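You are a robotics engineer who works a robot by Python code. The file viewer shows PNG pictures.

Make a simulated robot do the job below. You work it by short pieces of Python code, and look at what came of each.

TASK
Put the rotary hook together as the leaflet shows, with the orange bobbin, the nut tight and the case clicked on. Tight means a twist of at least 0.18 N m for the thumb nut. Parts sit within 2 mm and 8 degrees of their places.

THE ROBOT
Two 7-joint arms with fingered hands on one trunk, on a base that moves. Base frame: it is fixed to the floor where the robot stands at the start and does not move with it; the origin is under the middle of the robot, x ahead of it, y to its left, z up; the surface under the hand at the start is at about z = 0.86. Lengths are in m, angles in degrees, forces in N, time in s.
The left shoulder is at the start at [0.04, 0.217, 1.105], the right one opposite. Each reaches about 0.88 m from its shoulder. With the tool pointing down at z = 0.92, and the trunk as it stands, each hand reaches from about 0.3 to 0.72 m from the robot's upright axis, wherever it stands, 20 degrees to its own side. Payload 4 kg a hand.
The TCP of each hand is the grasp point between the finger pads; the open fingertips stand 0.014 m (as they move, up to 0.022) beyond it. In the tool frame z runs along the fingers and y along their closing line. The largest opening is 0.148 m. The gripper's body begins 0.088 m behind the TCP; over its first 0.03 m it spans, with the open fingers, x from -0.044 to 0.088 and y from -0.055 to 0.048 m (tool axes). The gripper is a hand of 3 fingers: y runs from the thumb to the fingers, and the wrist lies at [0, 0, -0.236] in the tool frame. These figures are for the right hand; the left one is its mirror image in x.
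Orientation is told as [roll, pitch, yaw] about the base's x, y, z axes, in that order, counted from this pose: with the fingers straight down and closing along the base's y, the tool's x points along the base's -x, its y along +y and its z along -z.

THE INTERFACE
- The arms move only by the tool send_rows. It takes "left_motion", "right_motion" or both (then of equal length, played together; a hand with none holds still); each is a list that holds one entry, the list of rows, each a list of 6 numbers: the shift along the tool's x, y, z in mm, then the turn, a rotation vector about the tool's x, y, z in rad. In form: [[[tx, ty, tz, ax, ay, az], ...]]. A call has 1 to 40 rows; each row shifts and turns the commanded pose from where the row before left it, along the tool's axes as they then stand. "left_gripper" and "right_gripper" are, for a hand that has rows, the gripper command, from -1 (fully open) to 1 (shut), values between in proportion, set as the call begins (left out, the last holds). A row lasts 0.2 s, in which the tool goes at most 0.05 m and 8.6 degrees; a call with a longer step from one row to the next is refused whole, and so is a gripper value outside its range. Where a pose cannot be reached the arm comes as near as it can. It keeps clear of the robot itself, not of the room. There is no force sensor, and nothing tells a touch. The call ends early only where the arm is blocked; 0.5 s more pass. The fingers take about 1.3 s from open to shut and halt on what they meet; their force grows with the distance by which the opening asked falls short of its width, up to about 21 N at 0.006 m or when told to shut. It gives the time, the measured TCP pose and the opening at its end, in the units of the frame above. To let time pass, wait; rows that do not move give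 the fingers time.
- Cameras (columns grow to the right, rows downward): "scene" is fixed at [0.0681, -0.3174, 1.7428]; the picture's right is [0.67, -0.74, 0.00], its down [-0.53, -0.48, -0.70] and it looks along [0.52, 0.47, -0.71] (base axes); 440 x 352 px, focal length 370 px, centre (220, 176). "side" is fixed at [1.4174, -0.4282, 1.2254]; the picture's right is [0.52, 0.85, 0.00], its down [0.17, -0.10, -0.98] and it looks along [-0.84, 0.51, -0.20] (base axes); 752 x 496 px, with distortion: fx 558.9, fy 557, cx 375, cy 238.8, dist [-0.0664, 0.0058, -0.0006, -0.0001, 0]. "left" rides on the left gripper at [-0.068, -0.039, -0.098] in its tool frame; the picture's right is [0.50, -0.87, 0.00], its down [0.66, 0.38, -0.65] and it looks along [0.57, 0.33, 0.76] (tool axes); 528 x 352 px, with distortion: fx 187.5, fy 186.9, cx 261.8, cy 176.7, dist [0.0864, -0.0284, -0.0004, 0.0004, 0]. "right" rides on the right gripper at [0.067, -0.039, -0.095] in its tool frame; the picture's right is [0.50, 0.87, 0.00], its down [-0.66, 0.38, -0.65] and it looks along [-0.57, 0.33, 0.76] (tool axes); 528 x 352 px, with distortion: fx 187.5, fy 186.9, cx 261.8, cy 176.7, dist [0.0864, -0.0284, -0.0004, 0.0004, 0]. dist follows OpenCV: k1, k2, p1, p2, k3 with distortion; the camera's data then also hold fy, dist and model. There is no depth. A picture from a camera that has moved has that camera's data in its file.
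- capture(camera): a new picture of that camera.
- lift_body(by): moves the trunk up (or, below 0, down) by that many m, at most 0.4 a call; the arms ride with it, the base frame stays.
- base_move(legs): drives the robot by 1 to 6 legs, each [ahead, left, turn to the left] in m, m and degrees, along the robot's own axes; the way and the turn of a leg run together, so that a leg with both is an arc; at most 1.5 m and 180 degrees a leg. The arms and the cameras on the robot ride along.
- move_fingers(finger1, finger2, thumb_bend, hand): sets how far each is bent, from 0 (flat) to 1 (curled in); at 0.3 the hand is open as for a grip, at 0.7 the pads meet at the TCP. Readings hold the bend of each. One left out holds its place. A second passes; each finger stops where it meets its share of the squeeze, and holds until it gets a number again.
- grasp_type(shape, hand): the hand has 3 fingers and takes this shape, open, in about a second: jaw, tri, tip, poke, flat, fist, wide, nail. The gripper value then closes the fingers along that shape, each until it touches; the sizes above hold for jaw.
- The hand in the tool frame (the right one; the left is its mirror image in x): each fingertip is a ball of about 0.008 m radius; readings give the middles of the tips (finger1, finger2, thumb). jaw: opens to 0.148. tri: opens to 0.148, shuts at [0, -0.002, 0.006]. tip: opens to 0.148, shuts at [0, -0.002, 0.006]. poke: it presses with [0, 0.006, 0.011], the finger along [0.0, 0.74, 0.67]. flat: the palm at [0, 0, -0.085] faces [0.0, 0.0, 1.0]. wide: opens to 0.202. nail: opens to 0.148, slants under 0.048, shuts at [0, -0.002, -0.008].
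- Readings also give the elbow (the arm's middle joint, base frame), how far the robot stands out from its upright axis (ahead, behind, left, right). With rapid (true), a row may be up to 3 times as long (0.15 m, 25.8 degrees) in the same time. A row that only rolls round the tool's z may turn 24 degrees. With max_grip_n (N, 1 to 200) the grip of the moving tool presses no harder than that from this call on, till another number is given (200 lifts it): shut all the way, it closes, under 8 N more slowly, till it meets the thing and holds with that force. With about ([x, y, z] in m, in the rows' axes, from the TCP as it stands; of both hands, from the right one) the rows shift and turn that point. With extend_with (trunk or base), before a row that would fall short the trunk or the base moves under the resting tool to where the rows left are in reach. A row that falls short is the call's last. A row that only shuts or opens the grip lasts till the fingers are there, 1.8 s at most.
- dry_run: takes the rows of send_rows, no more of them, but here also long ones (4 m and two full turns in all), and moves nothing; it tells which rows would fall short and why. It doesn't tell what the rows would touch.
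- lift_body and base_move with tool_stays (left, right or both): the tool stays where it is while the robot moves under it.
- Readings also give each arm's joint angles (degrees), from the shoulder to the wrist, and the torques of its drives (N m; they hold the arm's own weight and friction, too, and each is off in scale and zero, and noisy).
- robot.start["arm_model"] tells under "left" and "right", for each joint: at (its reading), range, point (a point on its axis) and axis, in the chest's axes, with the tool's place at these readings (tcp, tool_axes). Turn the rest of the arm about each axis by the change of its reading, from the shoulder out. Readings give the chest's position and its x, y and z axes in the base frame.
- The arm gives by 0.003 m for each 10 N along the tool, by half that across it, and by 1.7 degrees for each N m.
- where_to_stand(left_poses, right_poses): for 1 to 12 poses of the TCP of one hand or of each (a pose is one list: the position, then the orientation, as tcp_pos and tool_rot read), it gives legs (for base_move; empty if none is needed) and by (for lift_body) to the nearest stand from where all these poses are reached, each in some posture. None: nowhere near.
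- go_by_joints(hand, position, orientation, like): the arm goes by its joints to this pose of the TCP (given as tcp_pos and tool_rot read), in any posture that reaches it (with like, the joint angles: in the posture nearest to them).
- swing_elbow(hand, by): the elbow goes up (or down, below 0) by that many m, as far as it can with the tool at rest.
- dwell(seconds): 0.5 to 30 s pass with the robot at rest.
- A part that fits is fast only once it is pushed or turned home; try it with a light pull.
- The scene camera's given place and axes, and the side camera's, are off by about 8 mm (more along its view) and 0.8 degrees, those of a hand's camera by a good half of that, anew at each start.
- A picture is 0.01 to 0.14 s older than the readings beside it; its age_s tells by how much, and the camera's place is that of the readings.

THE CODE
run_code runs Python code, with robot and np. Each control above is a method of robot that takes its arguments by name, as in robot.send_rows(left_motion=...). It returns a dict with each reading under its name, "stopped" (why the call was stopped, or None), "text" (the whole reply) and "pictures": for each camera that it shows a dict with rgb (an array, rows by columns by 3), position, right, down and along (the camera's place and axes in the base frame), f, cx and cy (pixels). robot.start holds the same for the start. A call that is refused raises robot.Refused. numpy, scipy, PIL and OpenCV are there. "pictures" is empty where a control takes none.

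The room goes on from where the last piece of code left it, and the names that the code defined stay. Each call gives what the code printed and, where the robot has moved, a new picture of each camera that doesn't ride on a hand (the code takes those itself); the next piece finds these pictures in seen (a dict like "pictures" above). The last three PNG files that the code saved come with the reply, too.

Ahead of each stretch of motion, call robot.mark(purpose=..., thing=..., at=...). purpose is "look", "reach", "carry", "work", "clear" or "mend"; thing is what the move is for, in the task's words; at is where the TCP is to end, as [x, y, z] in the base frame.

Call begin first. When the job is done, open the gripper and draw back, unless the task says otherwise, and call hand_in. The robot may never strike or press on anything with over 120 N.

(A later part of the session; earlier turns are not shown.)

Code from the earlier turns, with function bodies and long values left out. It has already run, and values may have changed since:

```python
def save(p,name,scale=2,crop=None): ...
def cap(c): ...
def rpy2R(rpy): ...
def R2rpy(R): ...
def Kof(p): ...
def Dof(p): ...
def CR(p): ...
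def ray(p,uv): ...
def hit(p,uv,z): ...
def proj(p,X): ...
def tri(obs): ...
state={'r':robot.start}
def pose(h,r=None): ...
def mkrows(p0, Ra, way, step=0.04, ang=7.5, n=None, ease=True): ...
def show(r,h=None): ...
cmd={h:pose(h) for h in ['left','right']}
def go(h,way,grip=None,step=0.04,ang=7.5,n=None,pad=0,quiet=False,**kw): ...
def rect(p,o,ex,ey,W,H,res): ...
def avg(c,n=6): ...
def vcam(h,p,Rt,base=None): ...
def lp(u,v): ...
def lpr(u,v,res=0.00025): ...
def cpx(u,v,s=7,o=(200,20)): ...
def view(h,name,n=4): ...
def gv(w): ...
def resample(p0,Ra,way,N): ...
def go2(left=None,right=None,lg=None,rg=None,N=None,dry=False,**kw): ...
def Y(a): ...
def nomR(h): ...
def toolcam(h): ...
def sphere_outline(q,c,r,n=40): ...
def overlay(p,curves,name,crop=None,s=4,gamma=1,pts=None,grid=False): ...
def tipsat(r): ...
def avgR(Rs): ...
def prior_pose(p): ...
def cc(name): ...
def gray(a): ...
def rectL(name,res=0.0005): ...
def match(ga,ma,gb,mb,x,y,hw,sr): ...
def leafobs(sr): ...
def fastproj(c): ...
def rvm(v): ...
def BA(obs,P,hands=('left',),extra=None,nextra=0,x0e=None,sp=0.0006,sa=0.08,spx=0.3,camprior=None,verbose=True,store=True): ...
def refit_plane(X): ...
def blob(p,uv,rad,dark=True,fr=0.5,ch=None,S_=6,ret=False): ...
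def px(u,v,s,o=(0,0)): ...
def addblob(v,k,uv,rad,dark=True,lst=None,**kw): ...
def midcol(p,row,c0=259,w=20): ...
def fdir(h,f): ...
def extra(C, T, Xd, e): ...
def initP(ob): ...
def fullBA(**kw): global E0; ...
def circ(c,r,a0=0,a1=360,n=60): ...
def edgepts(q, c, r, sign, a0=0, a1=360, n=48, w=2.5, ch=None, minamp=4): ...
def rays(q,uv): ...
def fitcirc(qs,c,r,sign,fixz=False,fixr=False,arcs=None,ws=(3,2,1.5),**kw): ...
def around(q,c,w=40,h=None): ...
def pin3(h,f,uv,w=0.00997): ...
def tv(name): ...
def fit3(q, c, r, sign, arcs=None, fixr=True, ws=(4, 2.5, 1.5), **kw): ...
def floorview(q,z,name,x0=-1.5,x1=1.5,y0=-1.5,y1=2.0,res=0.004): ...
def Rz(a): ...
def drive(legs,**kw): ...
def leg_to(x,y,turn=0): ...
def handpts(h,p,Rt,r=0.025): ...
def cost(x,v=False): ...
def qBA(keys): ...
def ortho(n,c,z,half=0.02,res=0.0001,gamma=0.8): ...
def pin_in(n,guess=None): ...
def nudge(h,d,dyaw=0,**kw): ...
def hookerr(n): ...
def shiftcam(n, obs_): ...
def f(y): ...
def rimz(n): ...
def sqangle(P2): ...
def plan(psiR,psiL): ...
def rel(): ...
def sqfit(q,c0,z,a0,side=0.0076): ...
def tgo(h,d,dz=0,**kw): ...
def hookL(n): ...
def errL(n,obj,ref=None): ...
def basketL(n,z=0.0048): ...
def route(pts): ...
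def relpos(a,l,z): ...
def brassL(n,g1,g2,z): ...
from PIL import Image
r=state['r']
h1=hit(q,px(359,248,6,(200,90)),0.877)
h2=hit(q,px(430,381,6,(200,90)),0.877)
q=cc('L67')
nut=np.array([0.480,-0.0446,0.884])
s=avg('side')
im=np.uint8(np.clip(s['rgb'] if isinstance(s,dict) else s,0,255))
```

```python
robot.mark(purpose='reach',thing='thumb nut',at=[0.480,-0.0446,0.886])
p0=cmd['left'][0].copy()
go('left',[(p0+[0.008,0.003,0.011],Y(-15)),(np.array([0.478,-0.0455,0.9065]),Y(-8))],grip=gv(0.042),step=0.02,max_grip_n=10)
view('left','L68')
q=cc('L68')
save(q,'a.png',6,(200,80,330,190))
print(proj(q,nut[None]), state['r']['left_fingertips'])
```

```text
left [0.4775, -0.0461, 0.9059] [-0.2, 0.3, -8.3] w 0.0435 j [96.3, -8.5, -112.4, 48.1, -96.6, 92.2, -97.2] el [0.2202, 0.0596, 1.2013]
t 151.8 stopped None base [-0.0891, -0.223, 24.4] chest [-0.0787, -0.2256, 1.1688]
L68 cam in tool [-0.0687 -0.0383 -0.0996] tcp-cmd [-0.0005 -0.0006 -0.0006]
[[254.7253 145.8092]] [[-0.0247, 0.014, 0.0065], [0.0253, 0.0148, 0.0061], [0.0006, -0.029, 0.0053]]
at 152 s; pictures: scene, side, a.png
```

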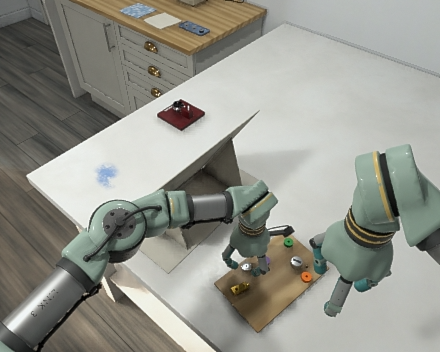

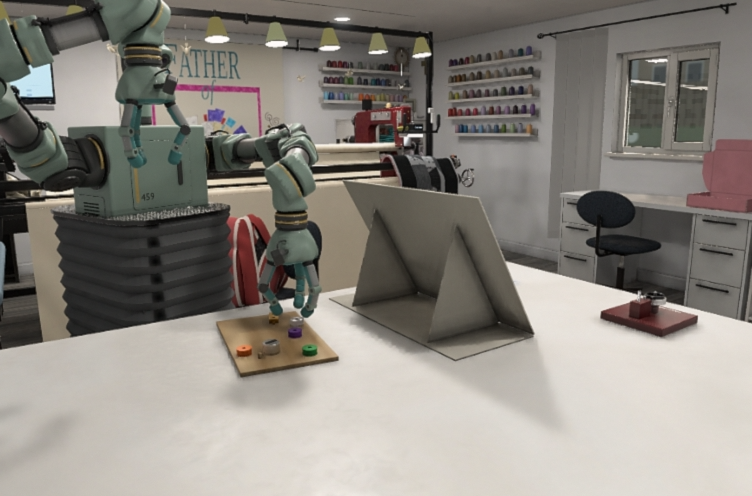

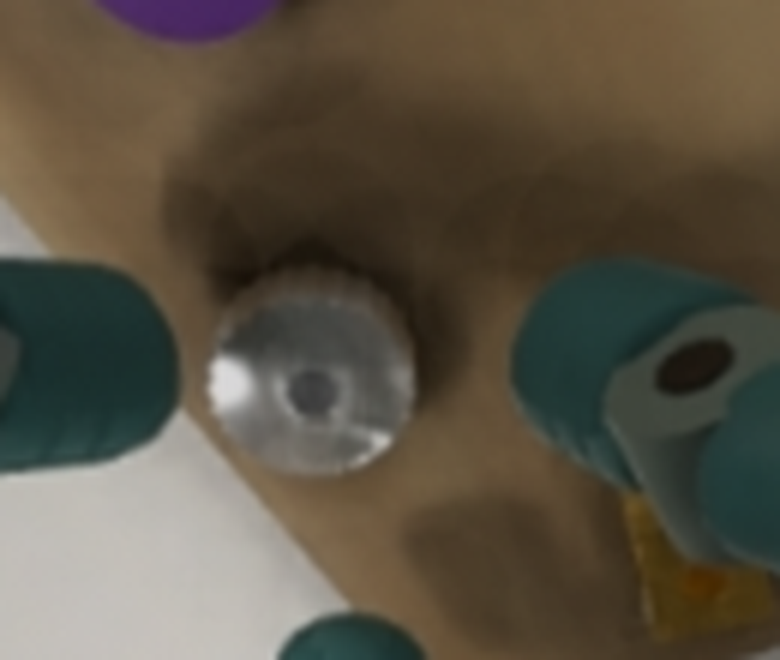

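```python
uv=px(313,393,6,(200,80))
z=0.9062-0.884
pt=hit(tv('L68'),uv,z); print('tool',pt*1000, 'world',hit(cc('L68'),uv,0.884))
for n,u,o in [('L67',(428,400),(120,70)),('L59',(364,386),(120,80))]:
    print(n,hit(cc(n),px(*u,8,o),0.884))
R=cmd['left'][1]
tgt=cmd['left'][0]+R@np.array([pt[0],pt[1]-0.001,0]); tgt[2]=0.8862
print(tgt)
mid=tgt.copy(); mid[2]=0.899
go('left',[(mid,R),(tgt,R)],step=0.008)
view('left','L69'); save(tv('L69'),'a.png',6,(200,90,330,200))
print(proj(tv('L69'),np.array([[0,0.001,0.002]])))
```

```text
tool [-3.9337  2.9324 22.2   ] world [ 0.4818 -0.0433  0.884 ]
L67 [ 0.4804 -0.0449  0.884 ]
L59 [ 0.481  -0.0441  0.884 ]
[ 0.4822 -0.0441  0.8862]
left [0.4818, -0.0443, 0.887] [-0.1, 0.2, -8.4] w 0.0435 j [94.0, -9.5, -113.0, 45.3, -97.0, 90.9, -98.0] el [0.2221, 0.0537, 1.1834]
t 153.6 stopped None base [-0.0891, -0.223, 24.4] chest [-0.079, -0.2253, 1.1688]
L69 cam in tool [-0.0676 -0.038  -0.0985] tcp-cmd [-0.0004 -0.0002  0.0008]
[[256.3336 164.3608]]
at 154 s; pictures: scene, side, a.png
```

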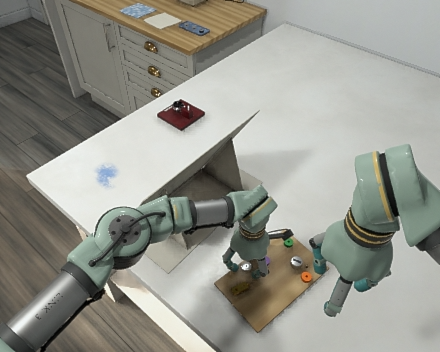

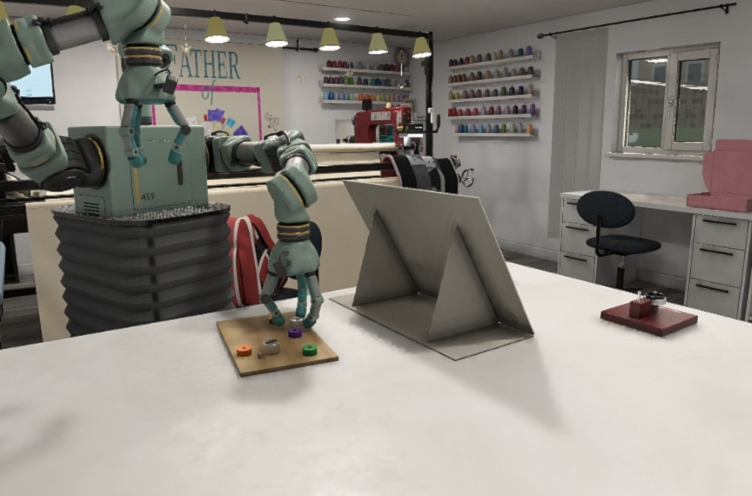

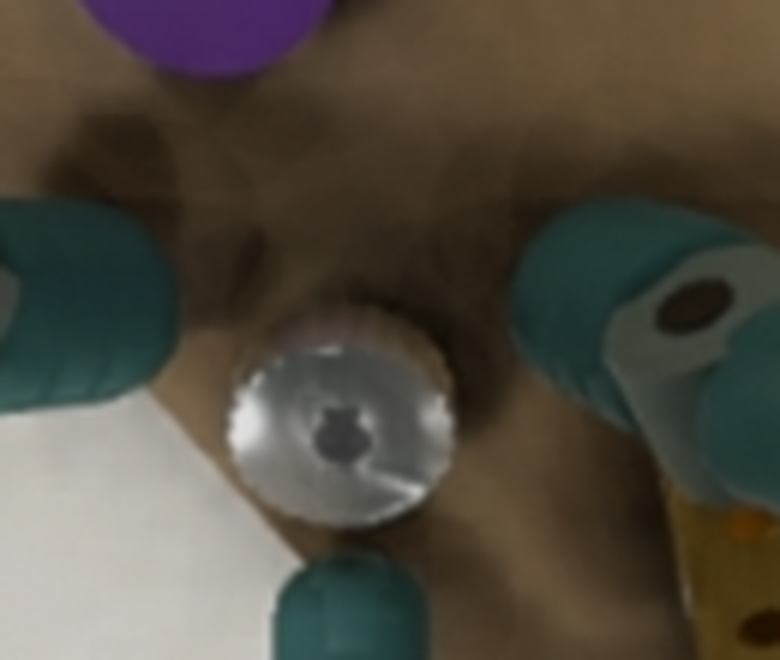

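```python
print(hit(tv('L69'),px(343,437,6,(200,90)),0.003)*1000)
tgo('left',[0,0,0],grip=1,max_grip_n=10)
print(state['r']['left_fingertips'])
view('left','L70'); save(tv('L70'),'a.png',6,(200,90,330,200))
robot.mark(purpose='carry',thing='thumb nut',at=[0.482,-0.044,0.92])
nudge('left',[0,0,0.03],step=0.01)
print(state['r']['left_fingertips'])
view('left','L71'); save(tv('L71'),'b.png',6,(200,90,330,200))
s=avg('side'); im=np.uint8(np.clip(s['rgb'] if isinstance(s,dict) else s,0,255))
Image.fromarray(im).crop((255,275,335,345)).resize((800,700),Image.BICUBIC).save('c.png')
```

```text
[-0.599   0.3315  3.    ]
left [0.4817, -0.0446, 0.8869] [-0.1, 0.2, -8.4] w 0.024 j [94.0, -9.5, -113.0, 45.4, -97.0, 90.9, -98.0] el [0.2221, 0.0537, 1.1834]
t 155.3 stopped None base [-0.0891, -0.223, 24.4] chest [-0.079, -0.2253, 1.1688]
[[-0.0149, 0.0096, 0.0054], [0.015, 0.0087, 0.0044], [0.0001, -0.018, 0.0047]]
L70 cam in tool [-0.0676 -0.038  -0.0985] tcp-cmd [-0.0005 -0.0005  0.0007]
left [0.4811, -0.0438, 0.9167] [-0.1, 0.2, -8.4] w 0.024 j [97.1, -9.1, -112.5, 46.3, -96.1, 93.4, -99.0] el [0.2215, 0.0587, 1.2027]
t 156.7 stopped None base [-0.0891, -0.223, 24.4] chest [-0.079, -0.2253, 1.1688]
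[[-0.0149, 0.0096, 0.0054], [0.015, 0.0087, 0.0044], [0.0001, -0.018, 0.0047]]
L71 cam in tool [-0.0684 -0.0387 -0.0976] tcp-cmd [-0.0011  0.0003  0.0005]
at 157 s; pictures: scene, side, a.png, b.png, c.png
```

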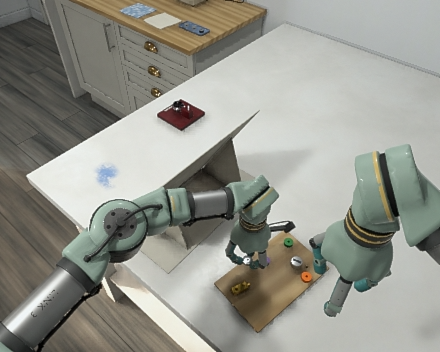

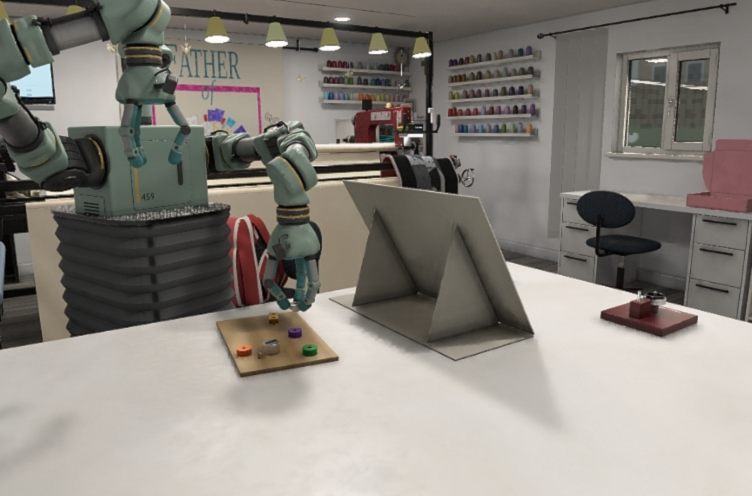

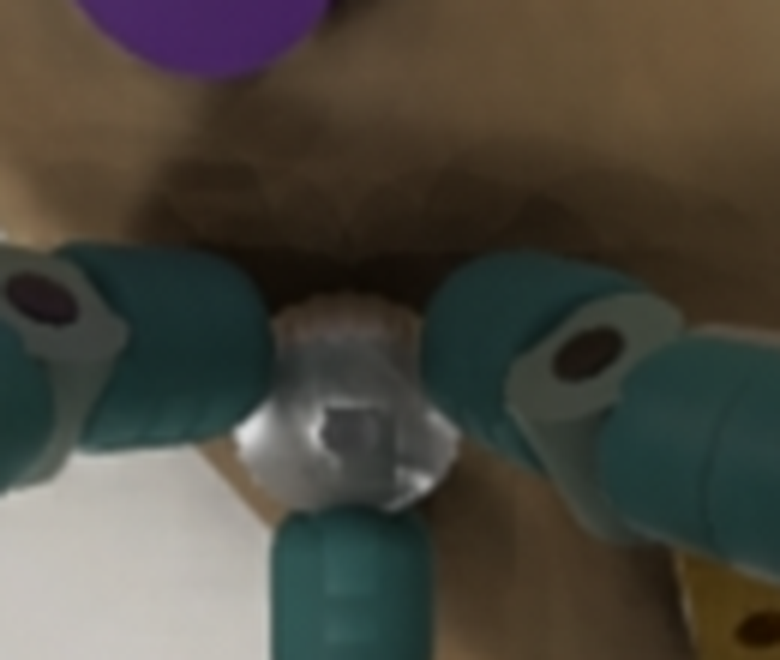

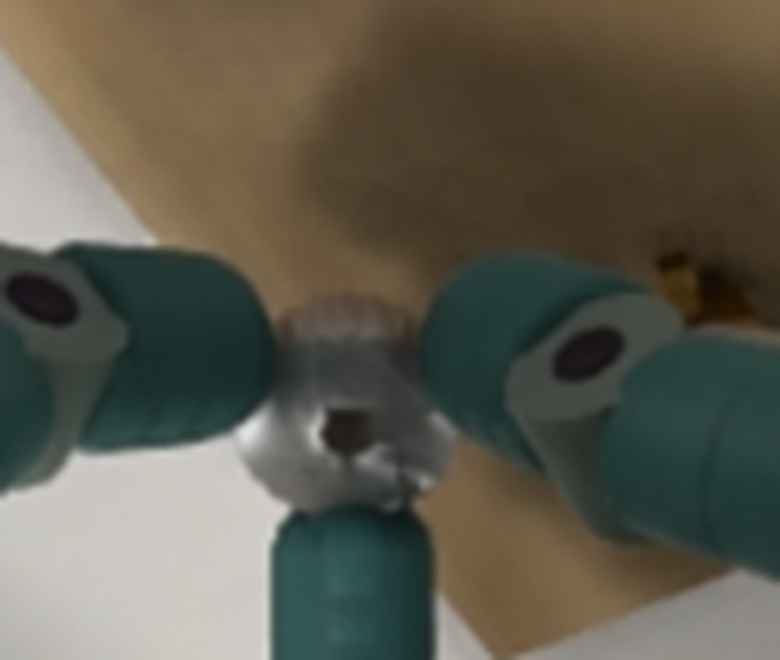

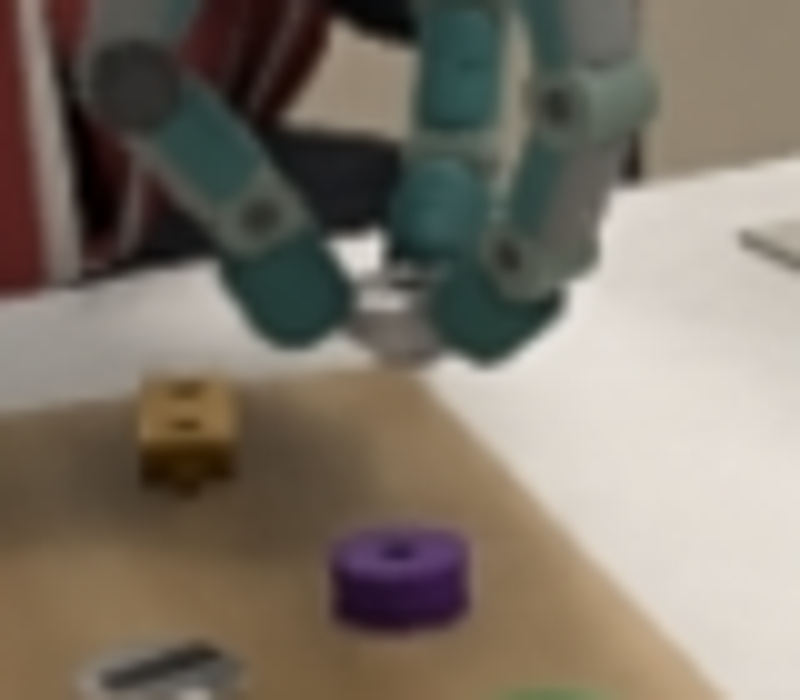

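```python
bc=np.array([0.4262,-0.0688]); naz=-21.5
nd=np.array([np.cos(np.radians(naz)),np.sin(np.radians(naz))])
tb=np.r_[bc-0.0084*nd,0.915]
L=[(np.array([0.47,-0.04,1.0]),Y(5)),(np.array([0.41,-0.02,1.16]),Y(40)),(np.array([0.33,0.06,1.19]),Y(70)),(relpos(0.43,0.245,1.19),Y(110))]
Rr=[(np.array([0.404,-0.269,1.17]),Y(180)),(np.array([0.405,-0.255,1.10]),Y(205)),(np.array([0.41,-0.20,1.03]),Y(225)),(np.array([0.416,-0.10,0.96]),Y(243)),(tb,Y(248.5))]
print(go2.__doc__)
import dis
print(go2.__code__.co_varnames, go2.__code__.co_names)
r=go2(left=L,right=Rr,N=20,dry=True)
print(r if not isinstance(r,dict) else r.get('text'))
```

```text
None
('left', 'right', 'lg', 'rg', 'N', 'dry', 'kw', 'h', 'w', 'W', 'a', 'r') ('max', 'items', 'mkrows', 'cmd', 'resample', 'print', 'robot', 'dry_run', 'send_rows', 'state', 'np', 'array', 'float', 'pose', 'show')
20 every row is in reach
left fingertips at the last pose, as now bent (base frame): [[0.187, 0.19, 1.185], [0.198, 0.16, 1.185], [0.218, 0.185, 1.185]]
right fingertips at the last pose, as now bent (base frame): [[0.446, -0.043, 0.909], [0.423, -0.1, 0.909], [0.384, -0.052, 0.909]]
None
at 157 s; pictures: scene, side
```

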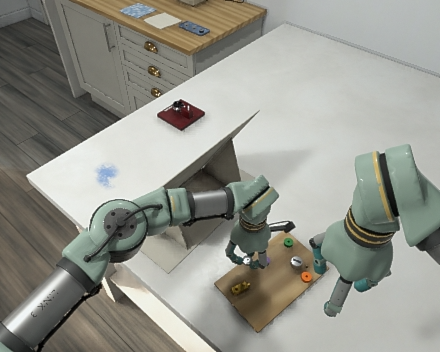

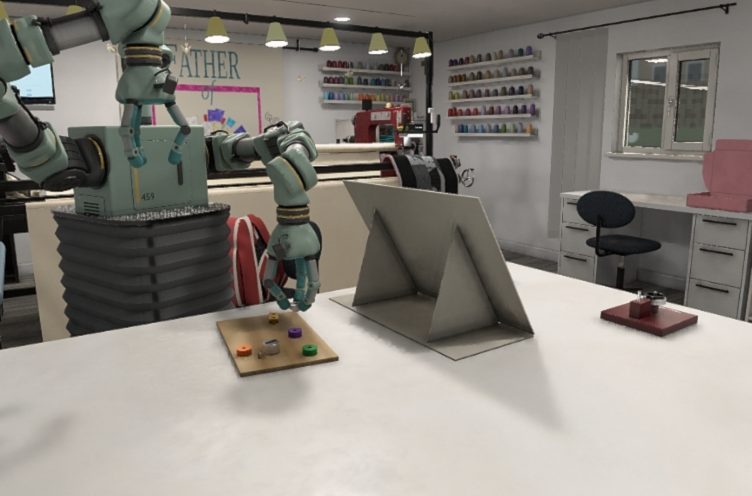

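```python
print(cmd['left'][0],cmd['right'][0])
assert abs(cmd['left'][0][2]-0.9162)<0.002
robot.mark(purpose='reach',thing='brass finger',at=[float(tb[0]),float(tb[1]),0.884])
tb[2]=0.905; Rr[-1]=(tb,Y(248.5))
go2(left=L,right=Rr,N=20,rg=gv(0.033))
view('right','R32'); save(tv('R32'),'a.png',6,(200,80,330,190))
print(state['r']['right_fingertips'])
```

```text
[ 0.4822 -0.0441  0.9162] [ 0.4053 -0.2714  1.19  ]
left [0.2001, 0.1795, 1.1902] [-0.1, 0.3, 109.9] w 0.0226 j [139.7, 44.0, -113.5, 100.5, -94.7, 119.3, 6.2] el [-0.0569, 0.2817, 1.3781]
right [0.417, -0.0655, 0.9042] [0.1, -0.1, -111.6] w 0.0321 j [93.0, 19.2, -99.6, 89.2, -117.1, 97.8, -94.3] el [0.4011, -0.3462, 1.1826]
t 162.2 stopped None base [-0.0891, -0.223, 24.4] chest [-0.0816, -0.2224, 1.1677]
R32 cam in tool [ 0.0675 -0.0393 -0.0983] tcp-cmd [-0.0014  0.0002 -0.0008]
[[0.0209, 0.0114, 0.0057], [-0.0215, 0.0122, 0.0062], [0.0001, -0.0249, 0.0062]]
at 162 s; pictures: scene, side, a.png
```

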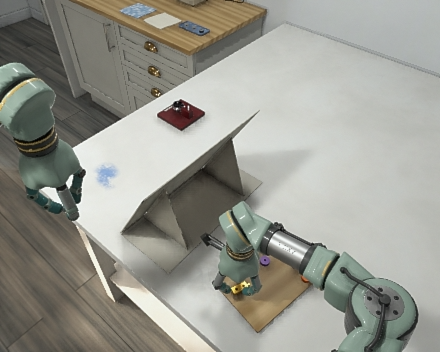

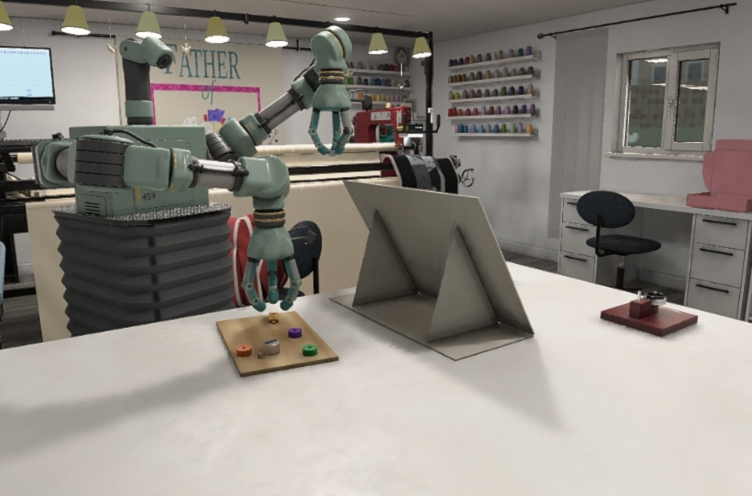

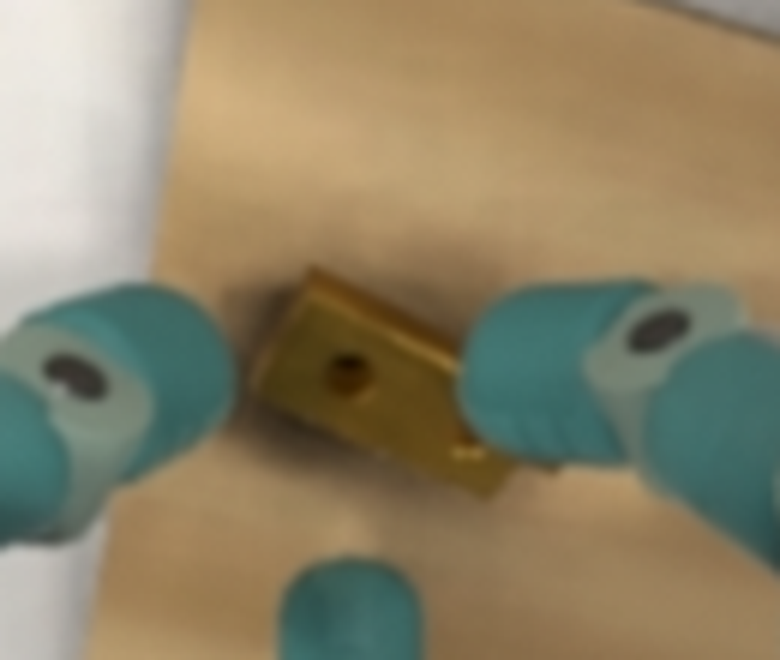

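```python
z=0.9045-0.877
q=tv('R32')
for nm,uv in dict(h2=(349,374),c1=(308,294),c2=(254,386),c3=(492,499),e=(455,369)).items():
    print(nm,np.round(hit(q,px(*uv,6,(200,80)),z)*1000,1), np.round(hit(cc('R32'),px(*uv,6,(200,80)),0.877),4))
```

```text
h2 [ 0.3 -0.3 27.5] [ 0.417  -0.0657  0.877 ]
c1 [  8.  -10.8  27.5] [ 0.4099 -0.0546  0.877 ]
c2 [ -8.1 -10.8  27.5] [ 0.404  -0.0697  0.877 ]
c3 [-7.7 29.2 27.5] [ 0.4418 -0.0842  0.877 ]
e [ 8.3 12.  27.5] [ 0.4315 -0.0628  0.877 ]
at 162 s; pictures: none, as the robot has not moved
```

```python
R=cmd['right'][1]
p=cmd['right'][0]+R@np.array([0.0002,-0.0003,0]); p[2]=0.8838
go('right',[(p,R)],step=0.007,pad=1)
view('right','R33'); save(tv('R33'),'a.png',6,(200,90,330,200))
r=state['r']; print(r['right_fingertips'],r['right_joint torques'])
```

```text
right [0.4174, -0.0654, 0.883] [0.1, -0.1, -111.6] w 0.0321 j [90.1, 19.1, -99.1, 88.6, -119.5, 97.1, -94.0] el [0.4004, -0.3401, 1.1671]
t 164.3 stopped None base [-0.0891, -0.223, 24.4] chest [-0.0819, -0.2222, 1.1676]
R33 cam in tool [ 0.0666 -0.0398 -0.0961] tcp-cmd [-0.0008  0.     -0.0008]
[[0.0209, 0.0114, 0.0057], [-0.0215, 0.0122, 0.0062], [0.0001, -0.0249, 0.0062]] [16.82, 0.9, 4.49, -0.14, 0.02, 0.29, 0.01]
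at 164 s; pictures: scene, side, a.png
```

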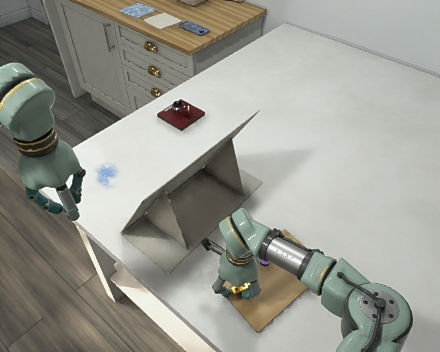

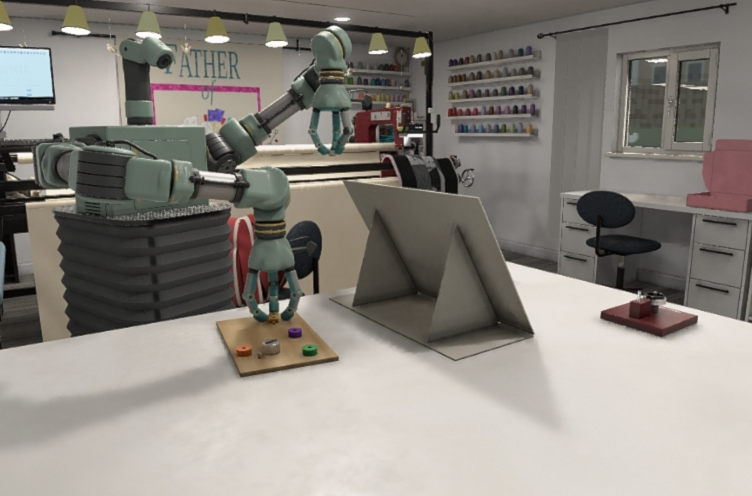

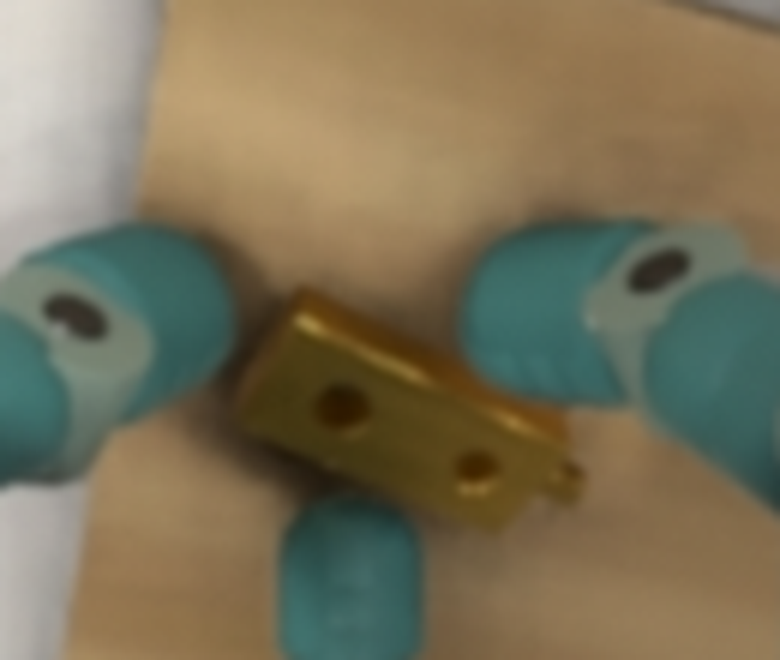

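```python
q=tv('R33'); z=0.006
for nm,uv in dict(h2=(343,409),h1=(476,468)).items():
    print(nm,np.round(hit(q,px(*uv,6,(200,90)),z)*1000,1))
tgo('right',[0,0,0],grip=1,max_grip_n=8)
view('right','R34'); save(tv('R34'),'a.png',6,(200,90,330,200))
r=state['r']; print(r['right_fingertips'],r['right_bend'],r['right_joint torques'])
```

```text
h2 [-0.7 -0.4  6. ]
h1 [-0.3 19.3  6. ]
right [0.4177, -0.0647, 0.8842] [0.1, -0.1, -111.6] w 0.0175 j [90.1, 19.2, -99.1, 88.7, -119.5, 97.1, -94.0] el [0.4036, -0.3433, 1.163]
t 165.5 stopped None base [-0.0891, -0.223, 24.4] chest [-0.0817, -0.2222, 1.1675]
R34 cam in tool [ 0.0655 -0.0401 -0.0961] tcp-cmd [-0.0005  0.0007  0.0004]
[[0.0152, 0.0072, 0.0064], [-0.0133, 0.0065, 0.006], [-0.0005, -0.0155, 0.005]] [0.65, 0.66, 0.65] [17.7, -0.32, 4.56, -0.52, 0.0, 0.17, -0.02]
at 166 s; pictures: scene, side, a.png
```

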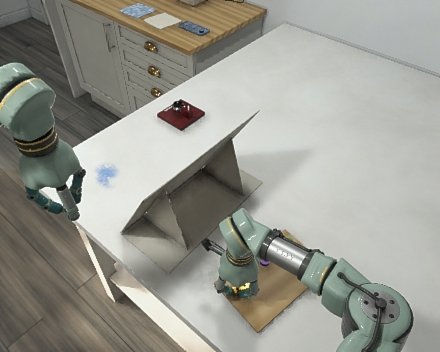

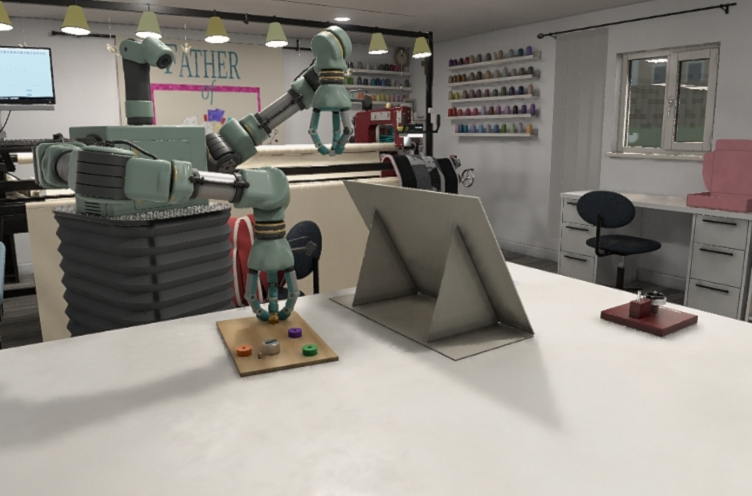

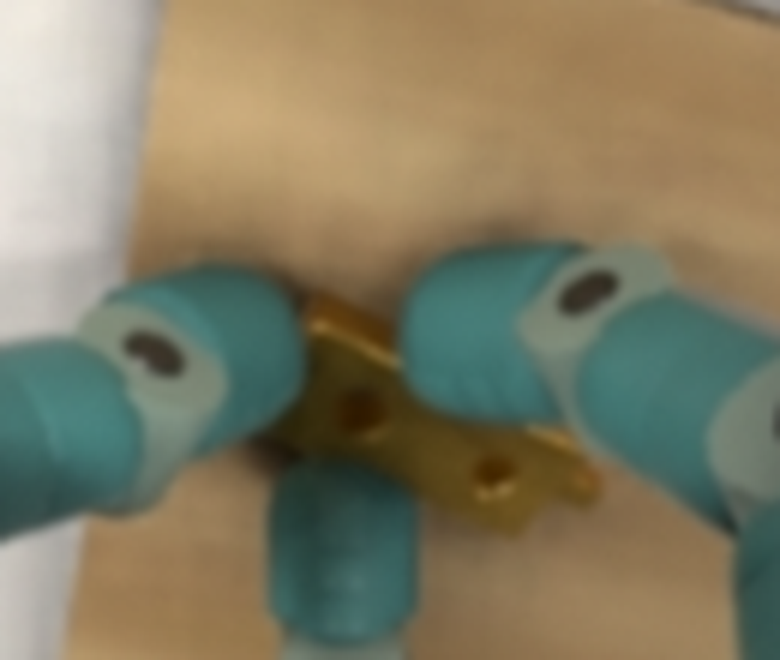

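```python
robot.mark(purpose='carry',thing='brass finger',at=[0.418,-0.065,0.91])
nudge('right',[0,0,0.024],step=0.006)
view('right','R35'); save(tv('R35'),'a.png',6,(200,90,330,200))
r=state['r']; print(r['right_fingertips'],r['right_bend'],r['right_joint torques'])
s=avg('side'); im=np.uint8(np.clip(s['rgb'] if isinstance(s,dict) else s,0,255))
Image.fromarray(im).crop((240,275,310,335)).resize((840,720),Image.BICUBIC).save('c.png')
```

```text
right [0.4173, -0.0658, 0.9059] [0.0, -0.1, -111.6] w 0.0169 j [92.7, 19.4, -98.6, 89.5, -117.9, 98.9, -94.6] el [0.4039, -0.3464, 1.1794]
t 167.0 stopped None base [-0.0891, -0.223, 24.4] chest [-0.0817, -0.2222, 1.1675]
R35 cam in tool [ 0.0657 -0.0399 -0.0968] tcp-cmd [-0.0009 -0.0004 -0.0019]
[[0.0133, 0.0041, 0.0042], [-0.0124, 0.0032, 0.0051], [0.0, -0.0093, 0.0017]] [0.67, 0.68, 0.66] [18.53, -0.31, 5.68, -0.92, 0.11, 0.28, -0.02]
at 167 s; pictures: scene, side, a.png, c.png
```

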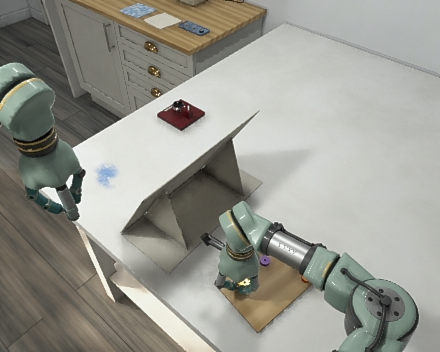

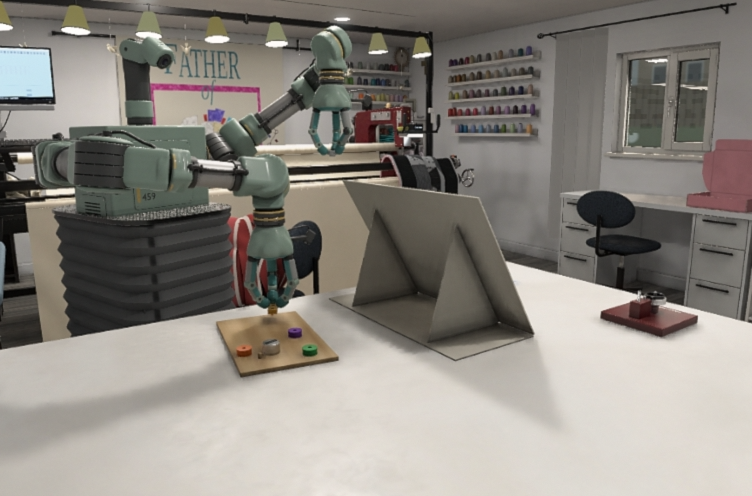

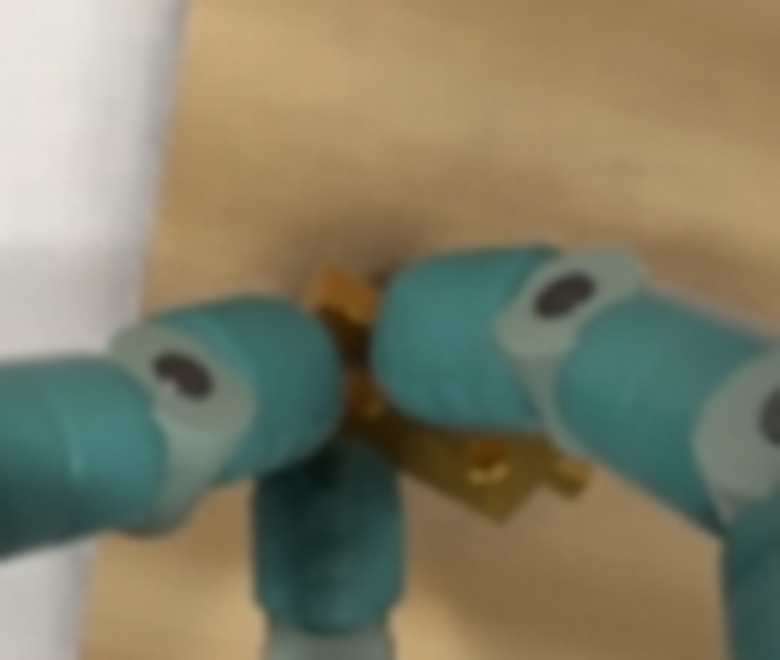

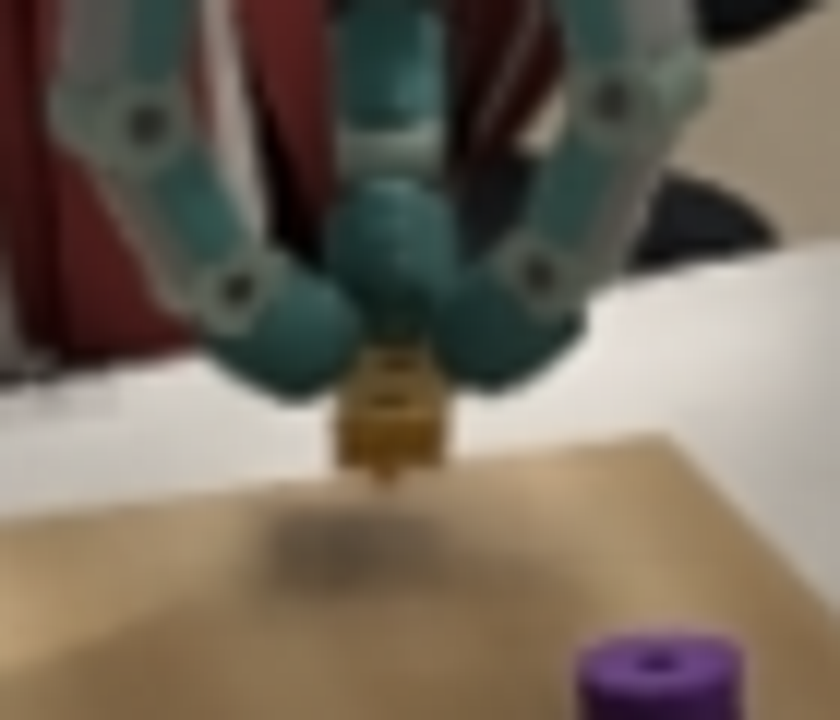

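```python
from scipy.optimize import least_squares
from scipy.spatial.transform import Rotation as Rot
# brass frame: origin centre of top face, y toward nose, z down (like tool)
def bpts(W=0.016):
    return dict(h1=(0,0.01,0),h2=(0,-0.01,0),fl=(-W/2,0.02,0),fr=(W/2,0.02,0),rl=(-W/2,-0.02,0),rr=(W/2,-0.02,0),rrb=(W/2,-0.02,0.008),frb=(W/2,0.02,0.008))
def bcurves(x,W=0.016):
    Rm=Rot.from_rotvec(x[3:6]).as_matrix()
    T=lambda P: (np.array(P,float)@Rm.T)+x[:3]
    cs=[]
    for zz in (0,0.008):
        cs.append(T([(-W/2,-0.02,zz),(W/2,-0.02,zz),(W/2,0.02,zz),(-W/2,0.02,zz),(-W/2,-0.02,zz)]))
    cs.append(T([(-0.002,0.02,0.004),(-0.002,0.028,0.004),(0.002,0.028,0.004),(0.002,0.02,0.004)]))
    cs.append(T([(-0.002,0.02,0.008),(-0.002,0.028,0.008),(0.002,0.028,0.008),(0.002,0.02,0.008)]))
    a=np.linspace(0,2*np.pi,30)
    for yy,rr in ((0.01,0.0027),(-0.01,0.0033)):
        cs.append(T(np.c_[rr*np.cos(a),yy+rr*np.sin(a),0*a]))
    return cs
def ov(q,cs,name,crop=(225,120,315,195),s=10,gamma=0.7):
    im=np.clip(q['rgb'],0,255)/255.
    im=Image.fromarray(np.uint8(255*im**gamma)).crop(crop).resize(((crop[2]-crop[0])*s,(crop[3]-crop[1])*s),Image.BICUBIC)
    from PIL import ImageDraw
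    d=ImageDraw.Draw(im)
    for c in cs:
        uv=proj(q,np.array(c)); uv=(uv-np.array(crop[:2])+0.5)*s
        d.line([tuple(x) for x in uv],fill=(255,0,0),width=1)
    im.save(name)
ov(tv('R33'),bcurves(np.array([-0.0005,0.0095,0.006,0,0,-0.02])),'a.png')
ov(tv('R34'),[],'b.png')
ov(tv('R35'),[],'c.png')
print(px(0,0,10,(225,120)))
```

```text
[224.55 119.55]
at 167 s; pictures: a.png, b.png, c.png
```

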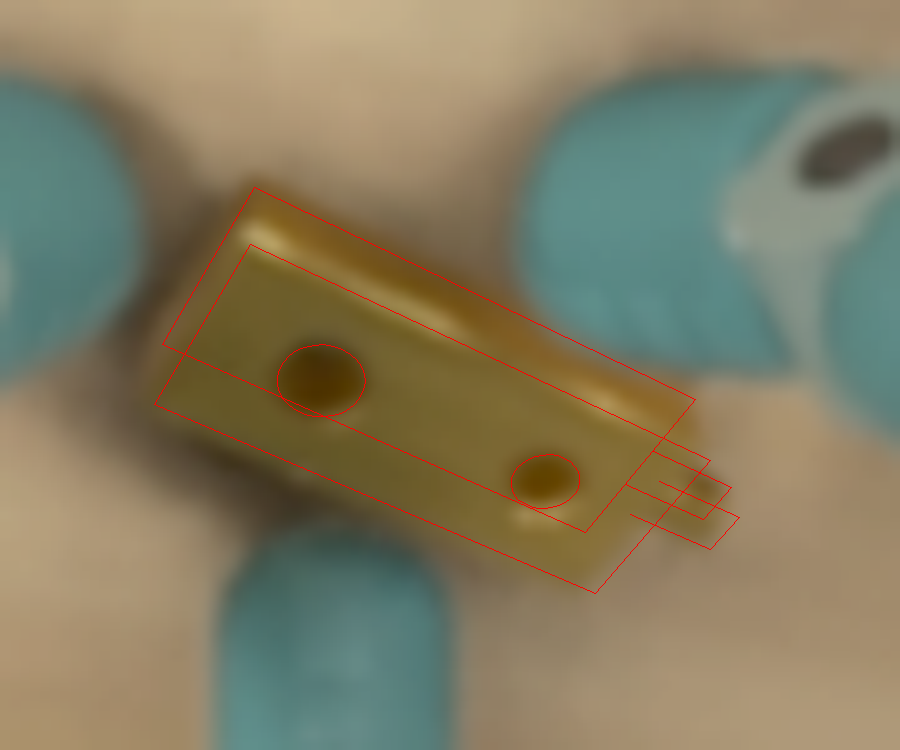

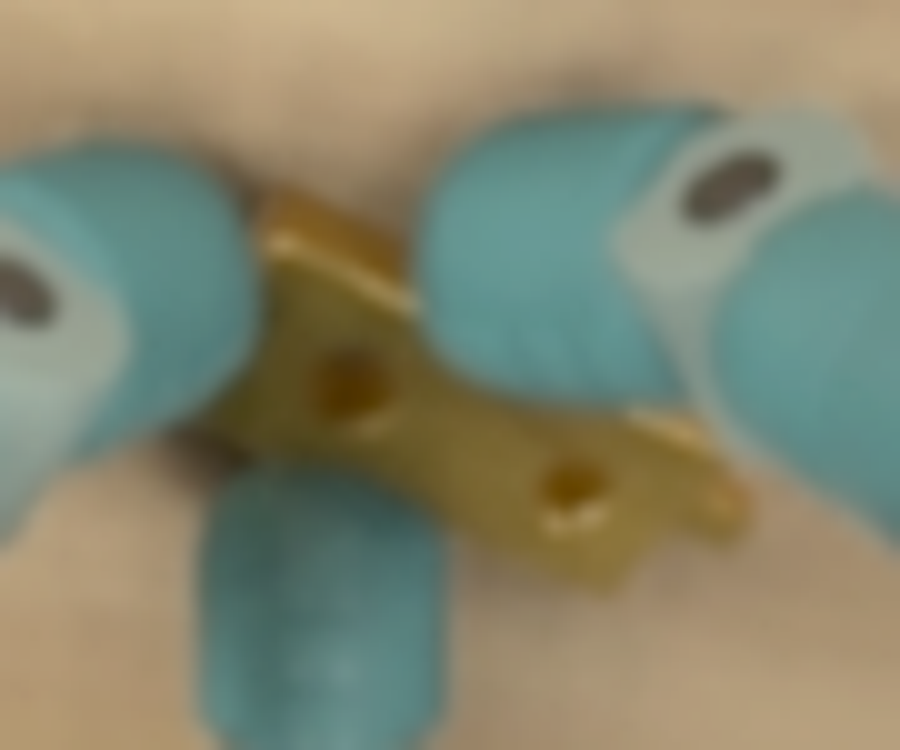

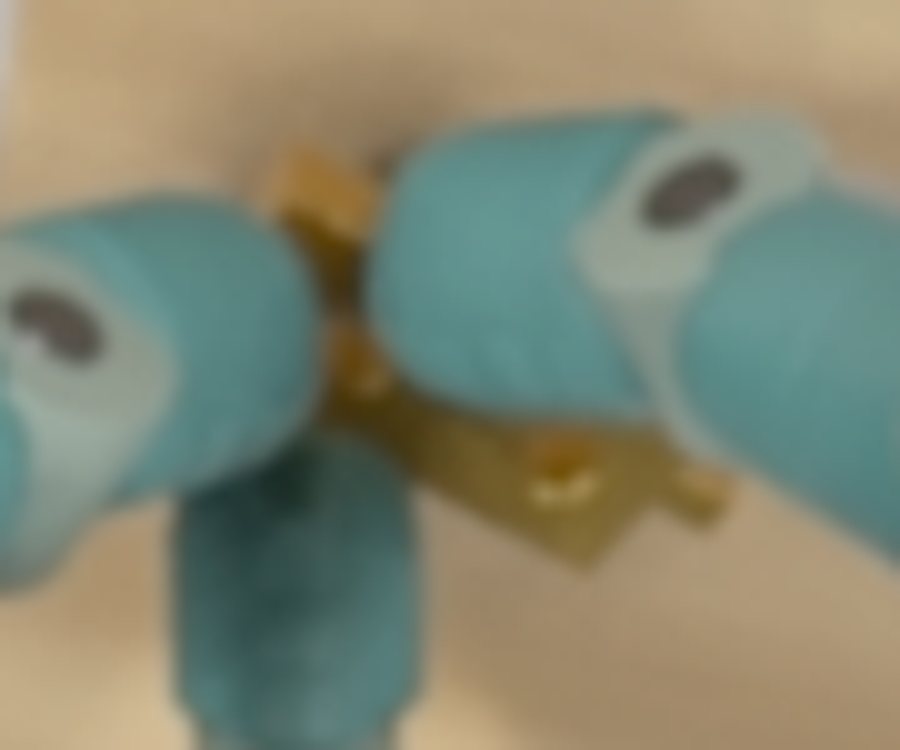

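```python
BP=bpts(); BP['ntl']=(-0.002,0.028,0.004); BP['ntr']=(0.002,0.028,0.004)
def fitb(name,obs,x0=(0,0.01,0.007,0,0,0),o=(225,120),s=10,w=None):
    q=tv(name)
    def f(x):
        Rm=Rot.from_rotvec(x[3:6]).as_matrix()
        P=np.array([BP[k] for k in obs])@Rm.T+x[:3]
        e=(proj(q,P)-np.array([px(*obs[k],s,o) for k in obs])).ravel()
        return np.r_[e,x[3:5]*2]
    S=least_squares(f,np.array(x0,float))
    print(name,np.round(S.x[:3]*1000,1),np.round(np.degrees(S.x[3:]),1),np.round(S.fun,2))
    return S.x
x34=fitb('R34',dict(h1=(574,487),h2=(352,386),fl=(610,597),rr=(263,245),rrb=(280,190),ntl=(735,548)))
x35=fitb('R35',dict(h1=(560,462),h2=(355,358),fl=(587,575),rr=(275,205),rrb=(298,145),ntl=(715,530)))
ov(tv('R35'),bcurves(x35),'c.png')
```

```text
R34 [ 0.8 10.7  4.8] [ 0.1  1.9 -1.3] [-0.52 -0.18 -0.87 -0.15  0.76 -0.16  0.93  0.36 -0.27 -0.21 -0.04  0.32  0.    0.07]
R35 [2.4 9.4 5.6] [1.3 5.5 3.5] [-0.1   0.12 -1.08 -0.86  0.81 -0.33  1.13  0.6  -0.56 -0.04 -0.2   0.49  0.04  0.19]
at 167 s; pictures: c.png
```

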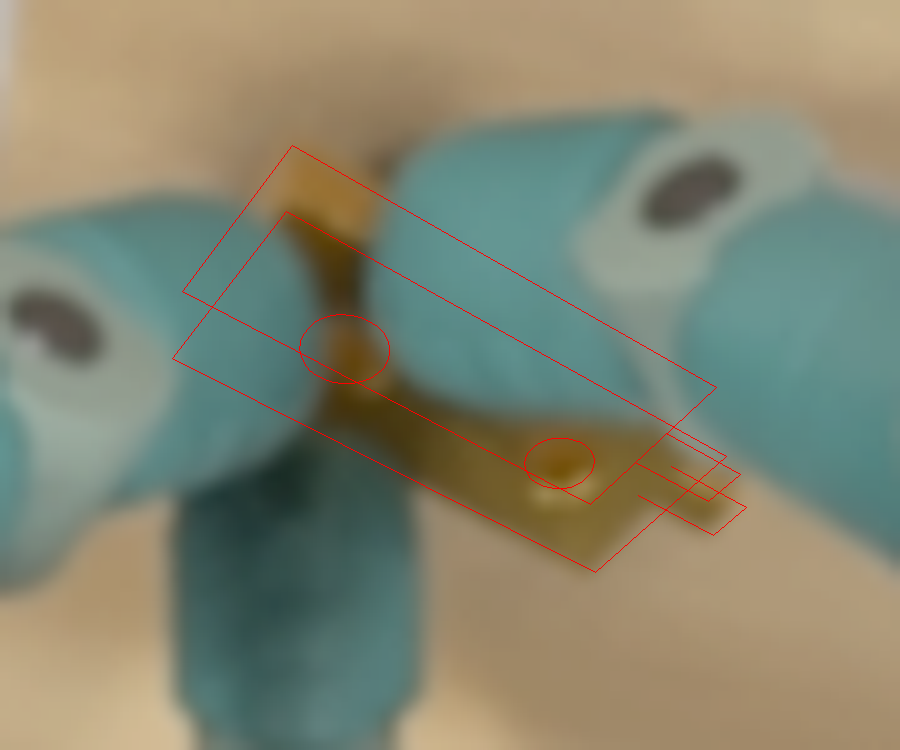

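```python
robot.mark(purpose='mend',thing='brass finger',at=[0.418,-0.065,0.885])
R=cmd['right'][1]; p=cmd['right'][0].copy(); p[2]=0.8865
go('right',[(p,R)],step=0.007)
view('right','R36'); ov(tv('R36'),[],'a.png')
print(state['r']['right_fingertips'])
tgo('right',[0,0,0],grip=gv(0.028))
view('right','R37'); ov(tv('R37'),[],'b.png')
r=state['r']; print(r['right_fingertips'],r['right_bend'])
```

```text
right [0.4178, -0.0652, 0.887] [0.1, 0.0, -111.6] w 0.017 j [90.7, 19.3, -99.2, 89.0, -119.0, 97.2, -93.9] el [0.3999, -0.344, 1.1718]
t 168.1 stopped None base [-0.0891, -0.223, 24.4] chest [-0.0819, -0.2224, 1.1676]
R36 cam in tool [ 0.0661 -0.039  -0.0974] tcp-cmd [-0.0004  0.0002  0.0005]
[[0.0133, 0.0041, 0.0042], [-0.0134, 0.0042, 0.0051], [0.0, -0.0093, 0.0017]]
right [0.4165, -0.0658, 0.8866] [0.1, -0.1, -111.6] w 0.0288 j [90.6, 19.1, -99.3, 88.9, -119.0, 97.1, -93.9] el [0.4035, -0.344, 1.1682]
t 169.2 stopped None base [-0.0891, -0.223, 24.4] chest [-0.0818, -0.2222, 1.1675]
R37 cam in tool [ 0.0678 -0.0384 -0.0958] tcp-cmd [-0.0017 -0.0004  0.0001]
[[0.0193, 0.0115, 0.0057], [-0.0207, 0.0109, 0.0061], [0.0003, -0.0221, 0.0066]] [0.62, 0.62, 0.62]
at 169 s; pictures: scene, side, a.png, b.png
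```

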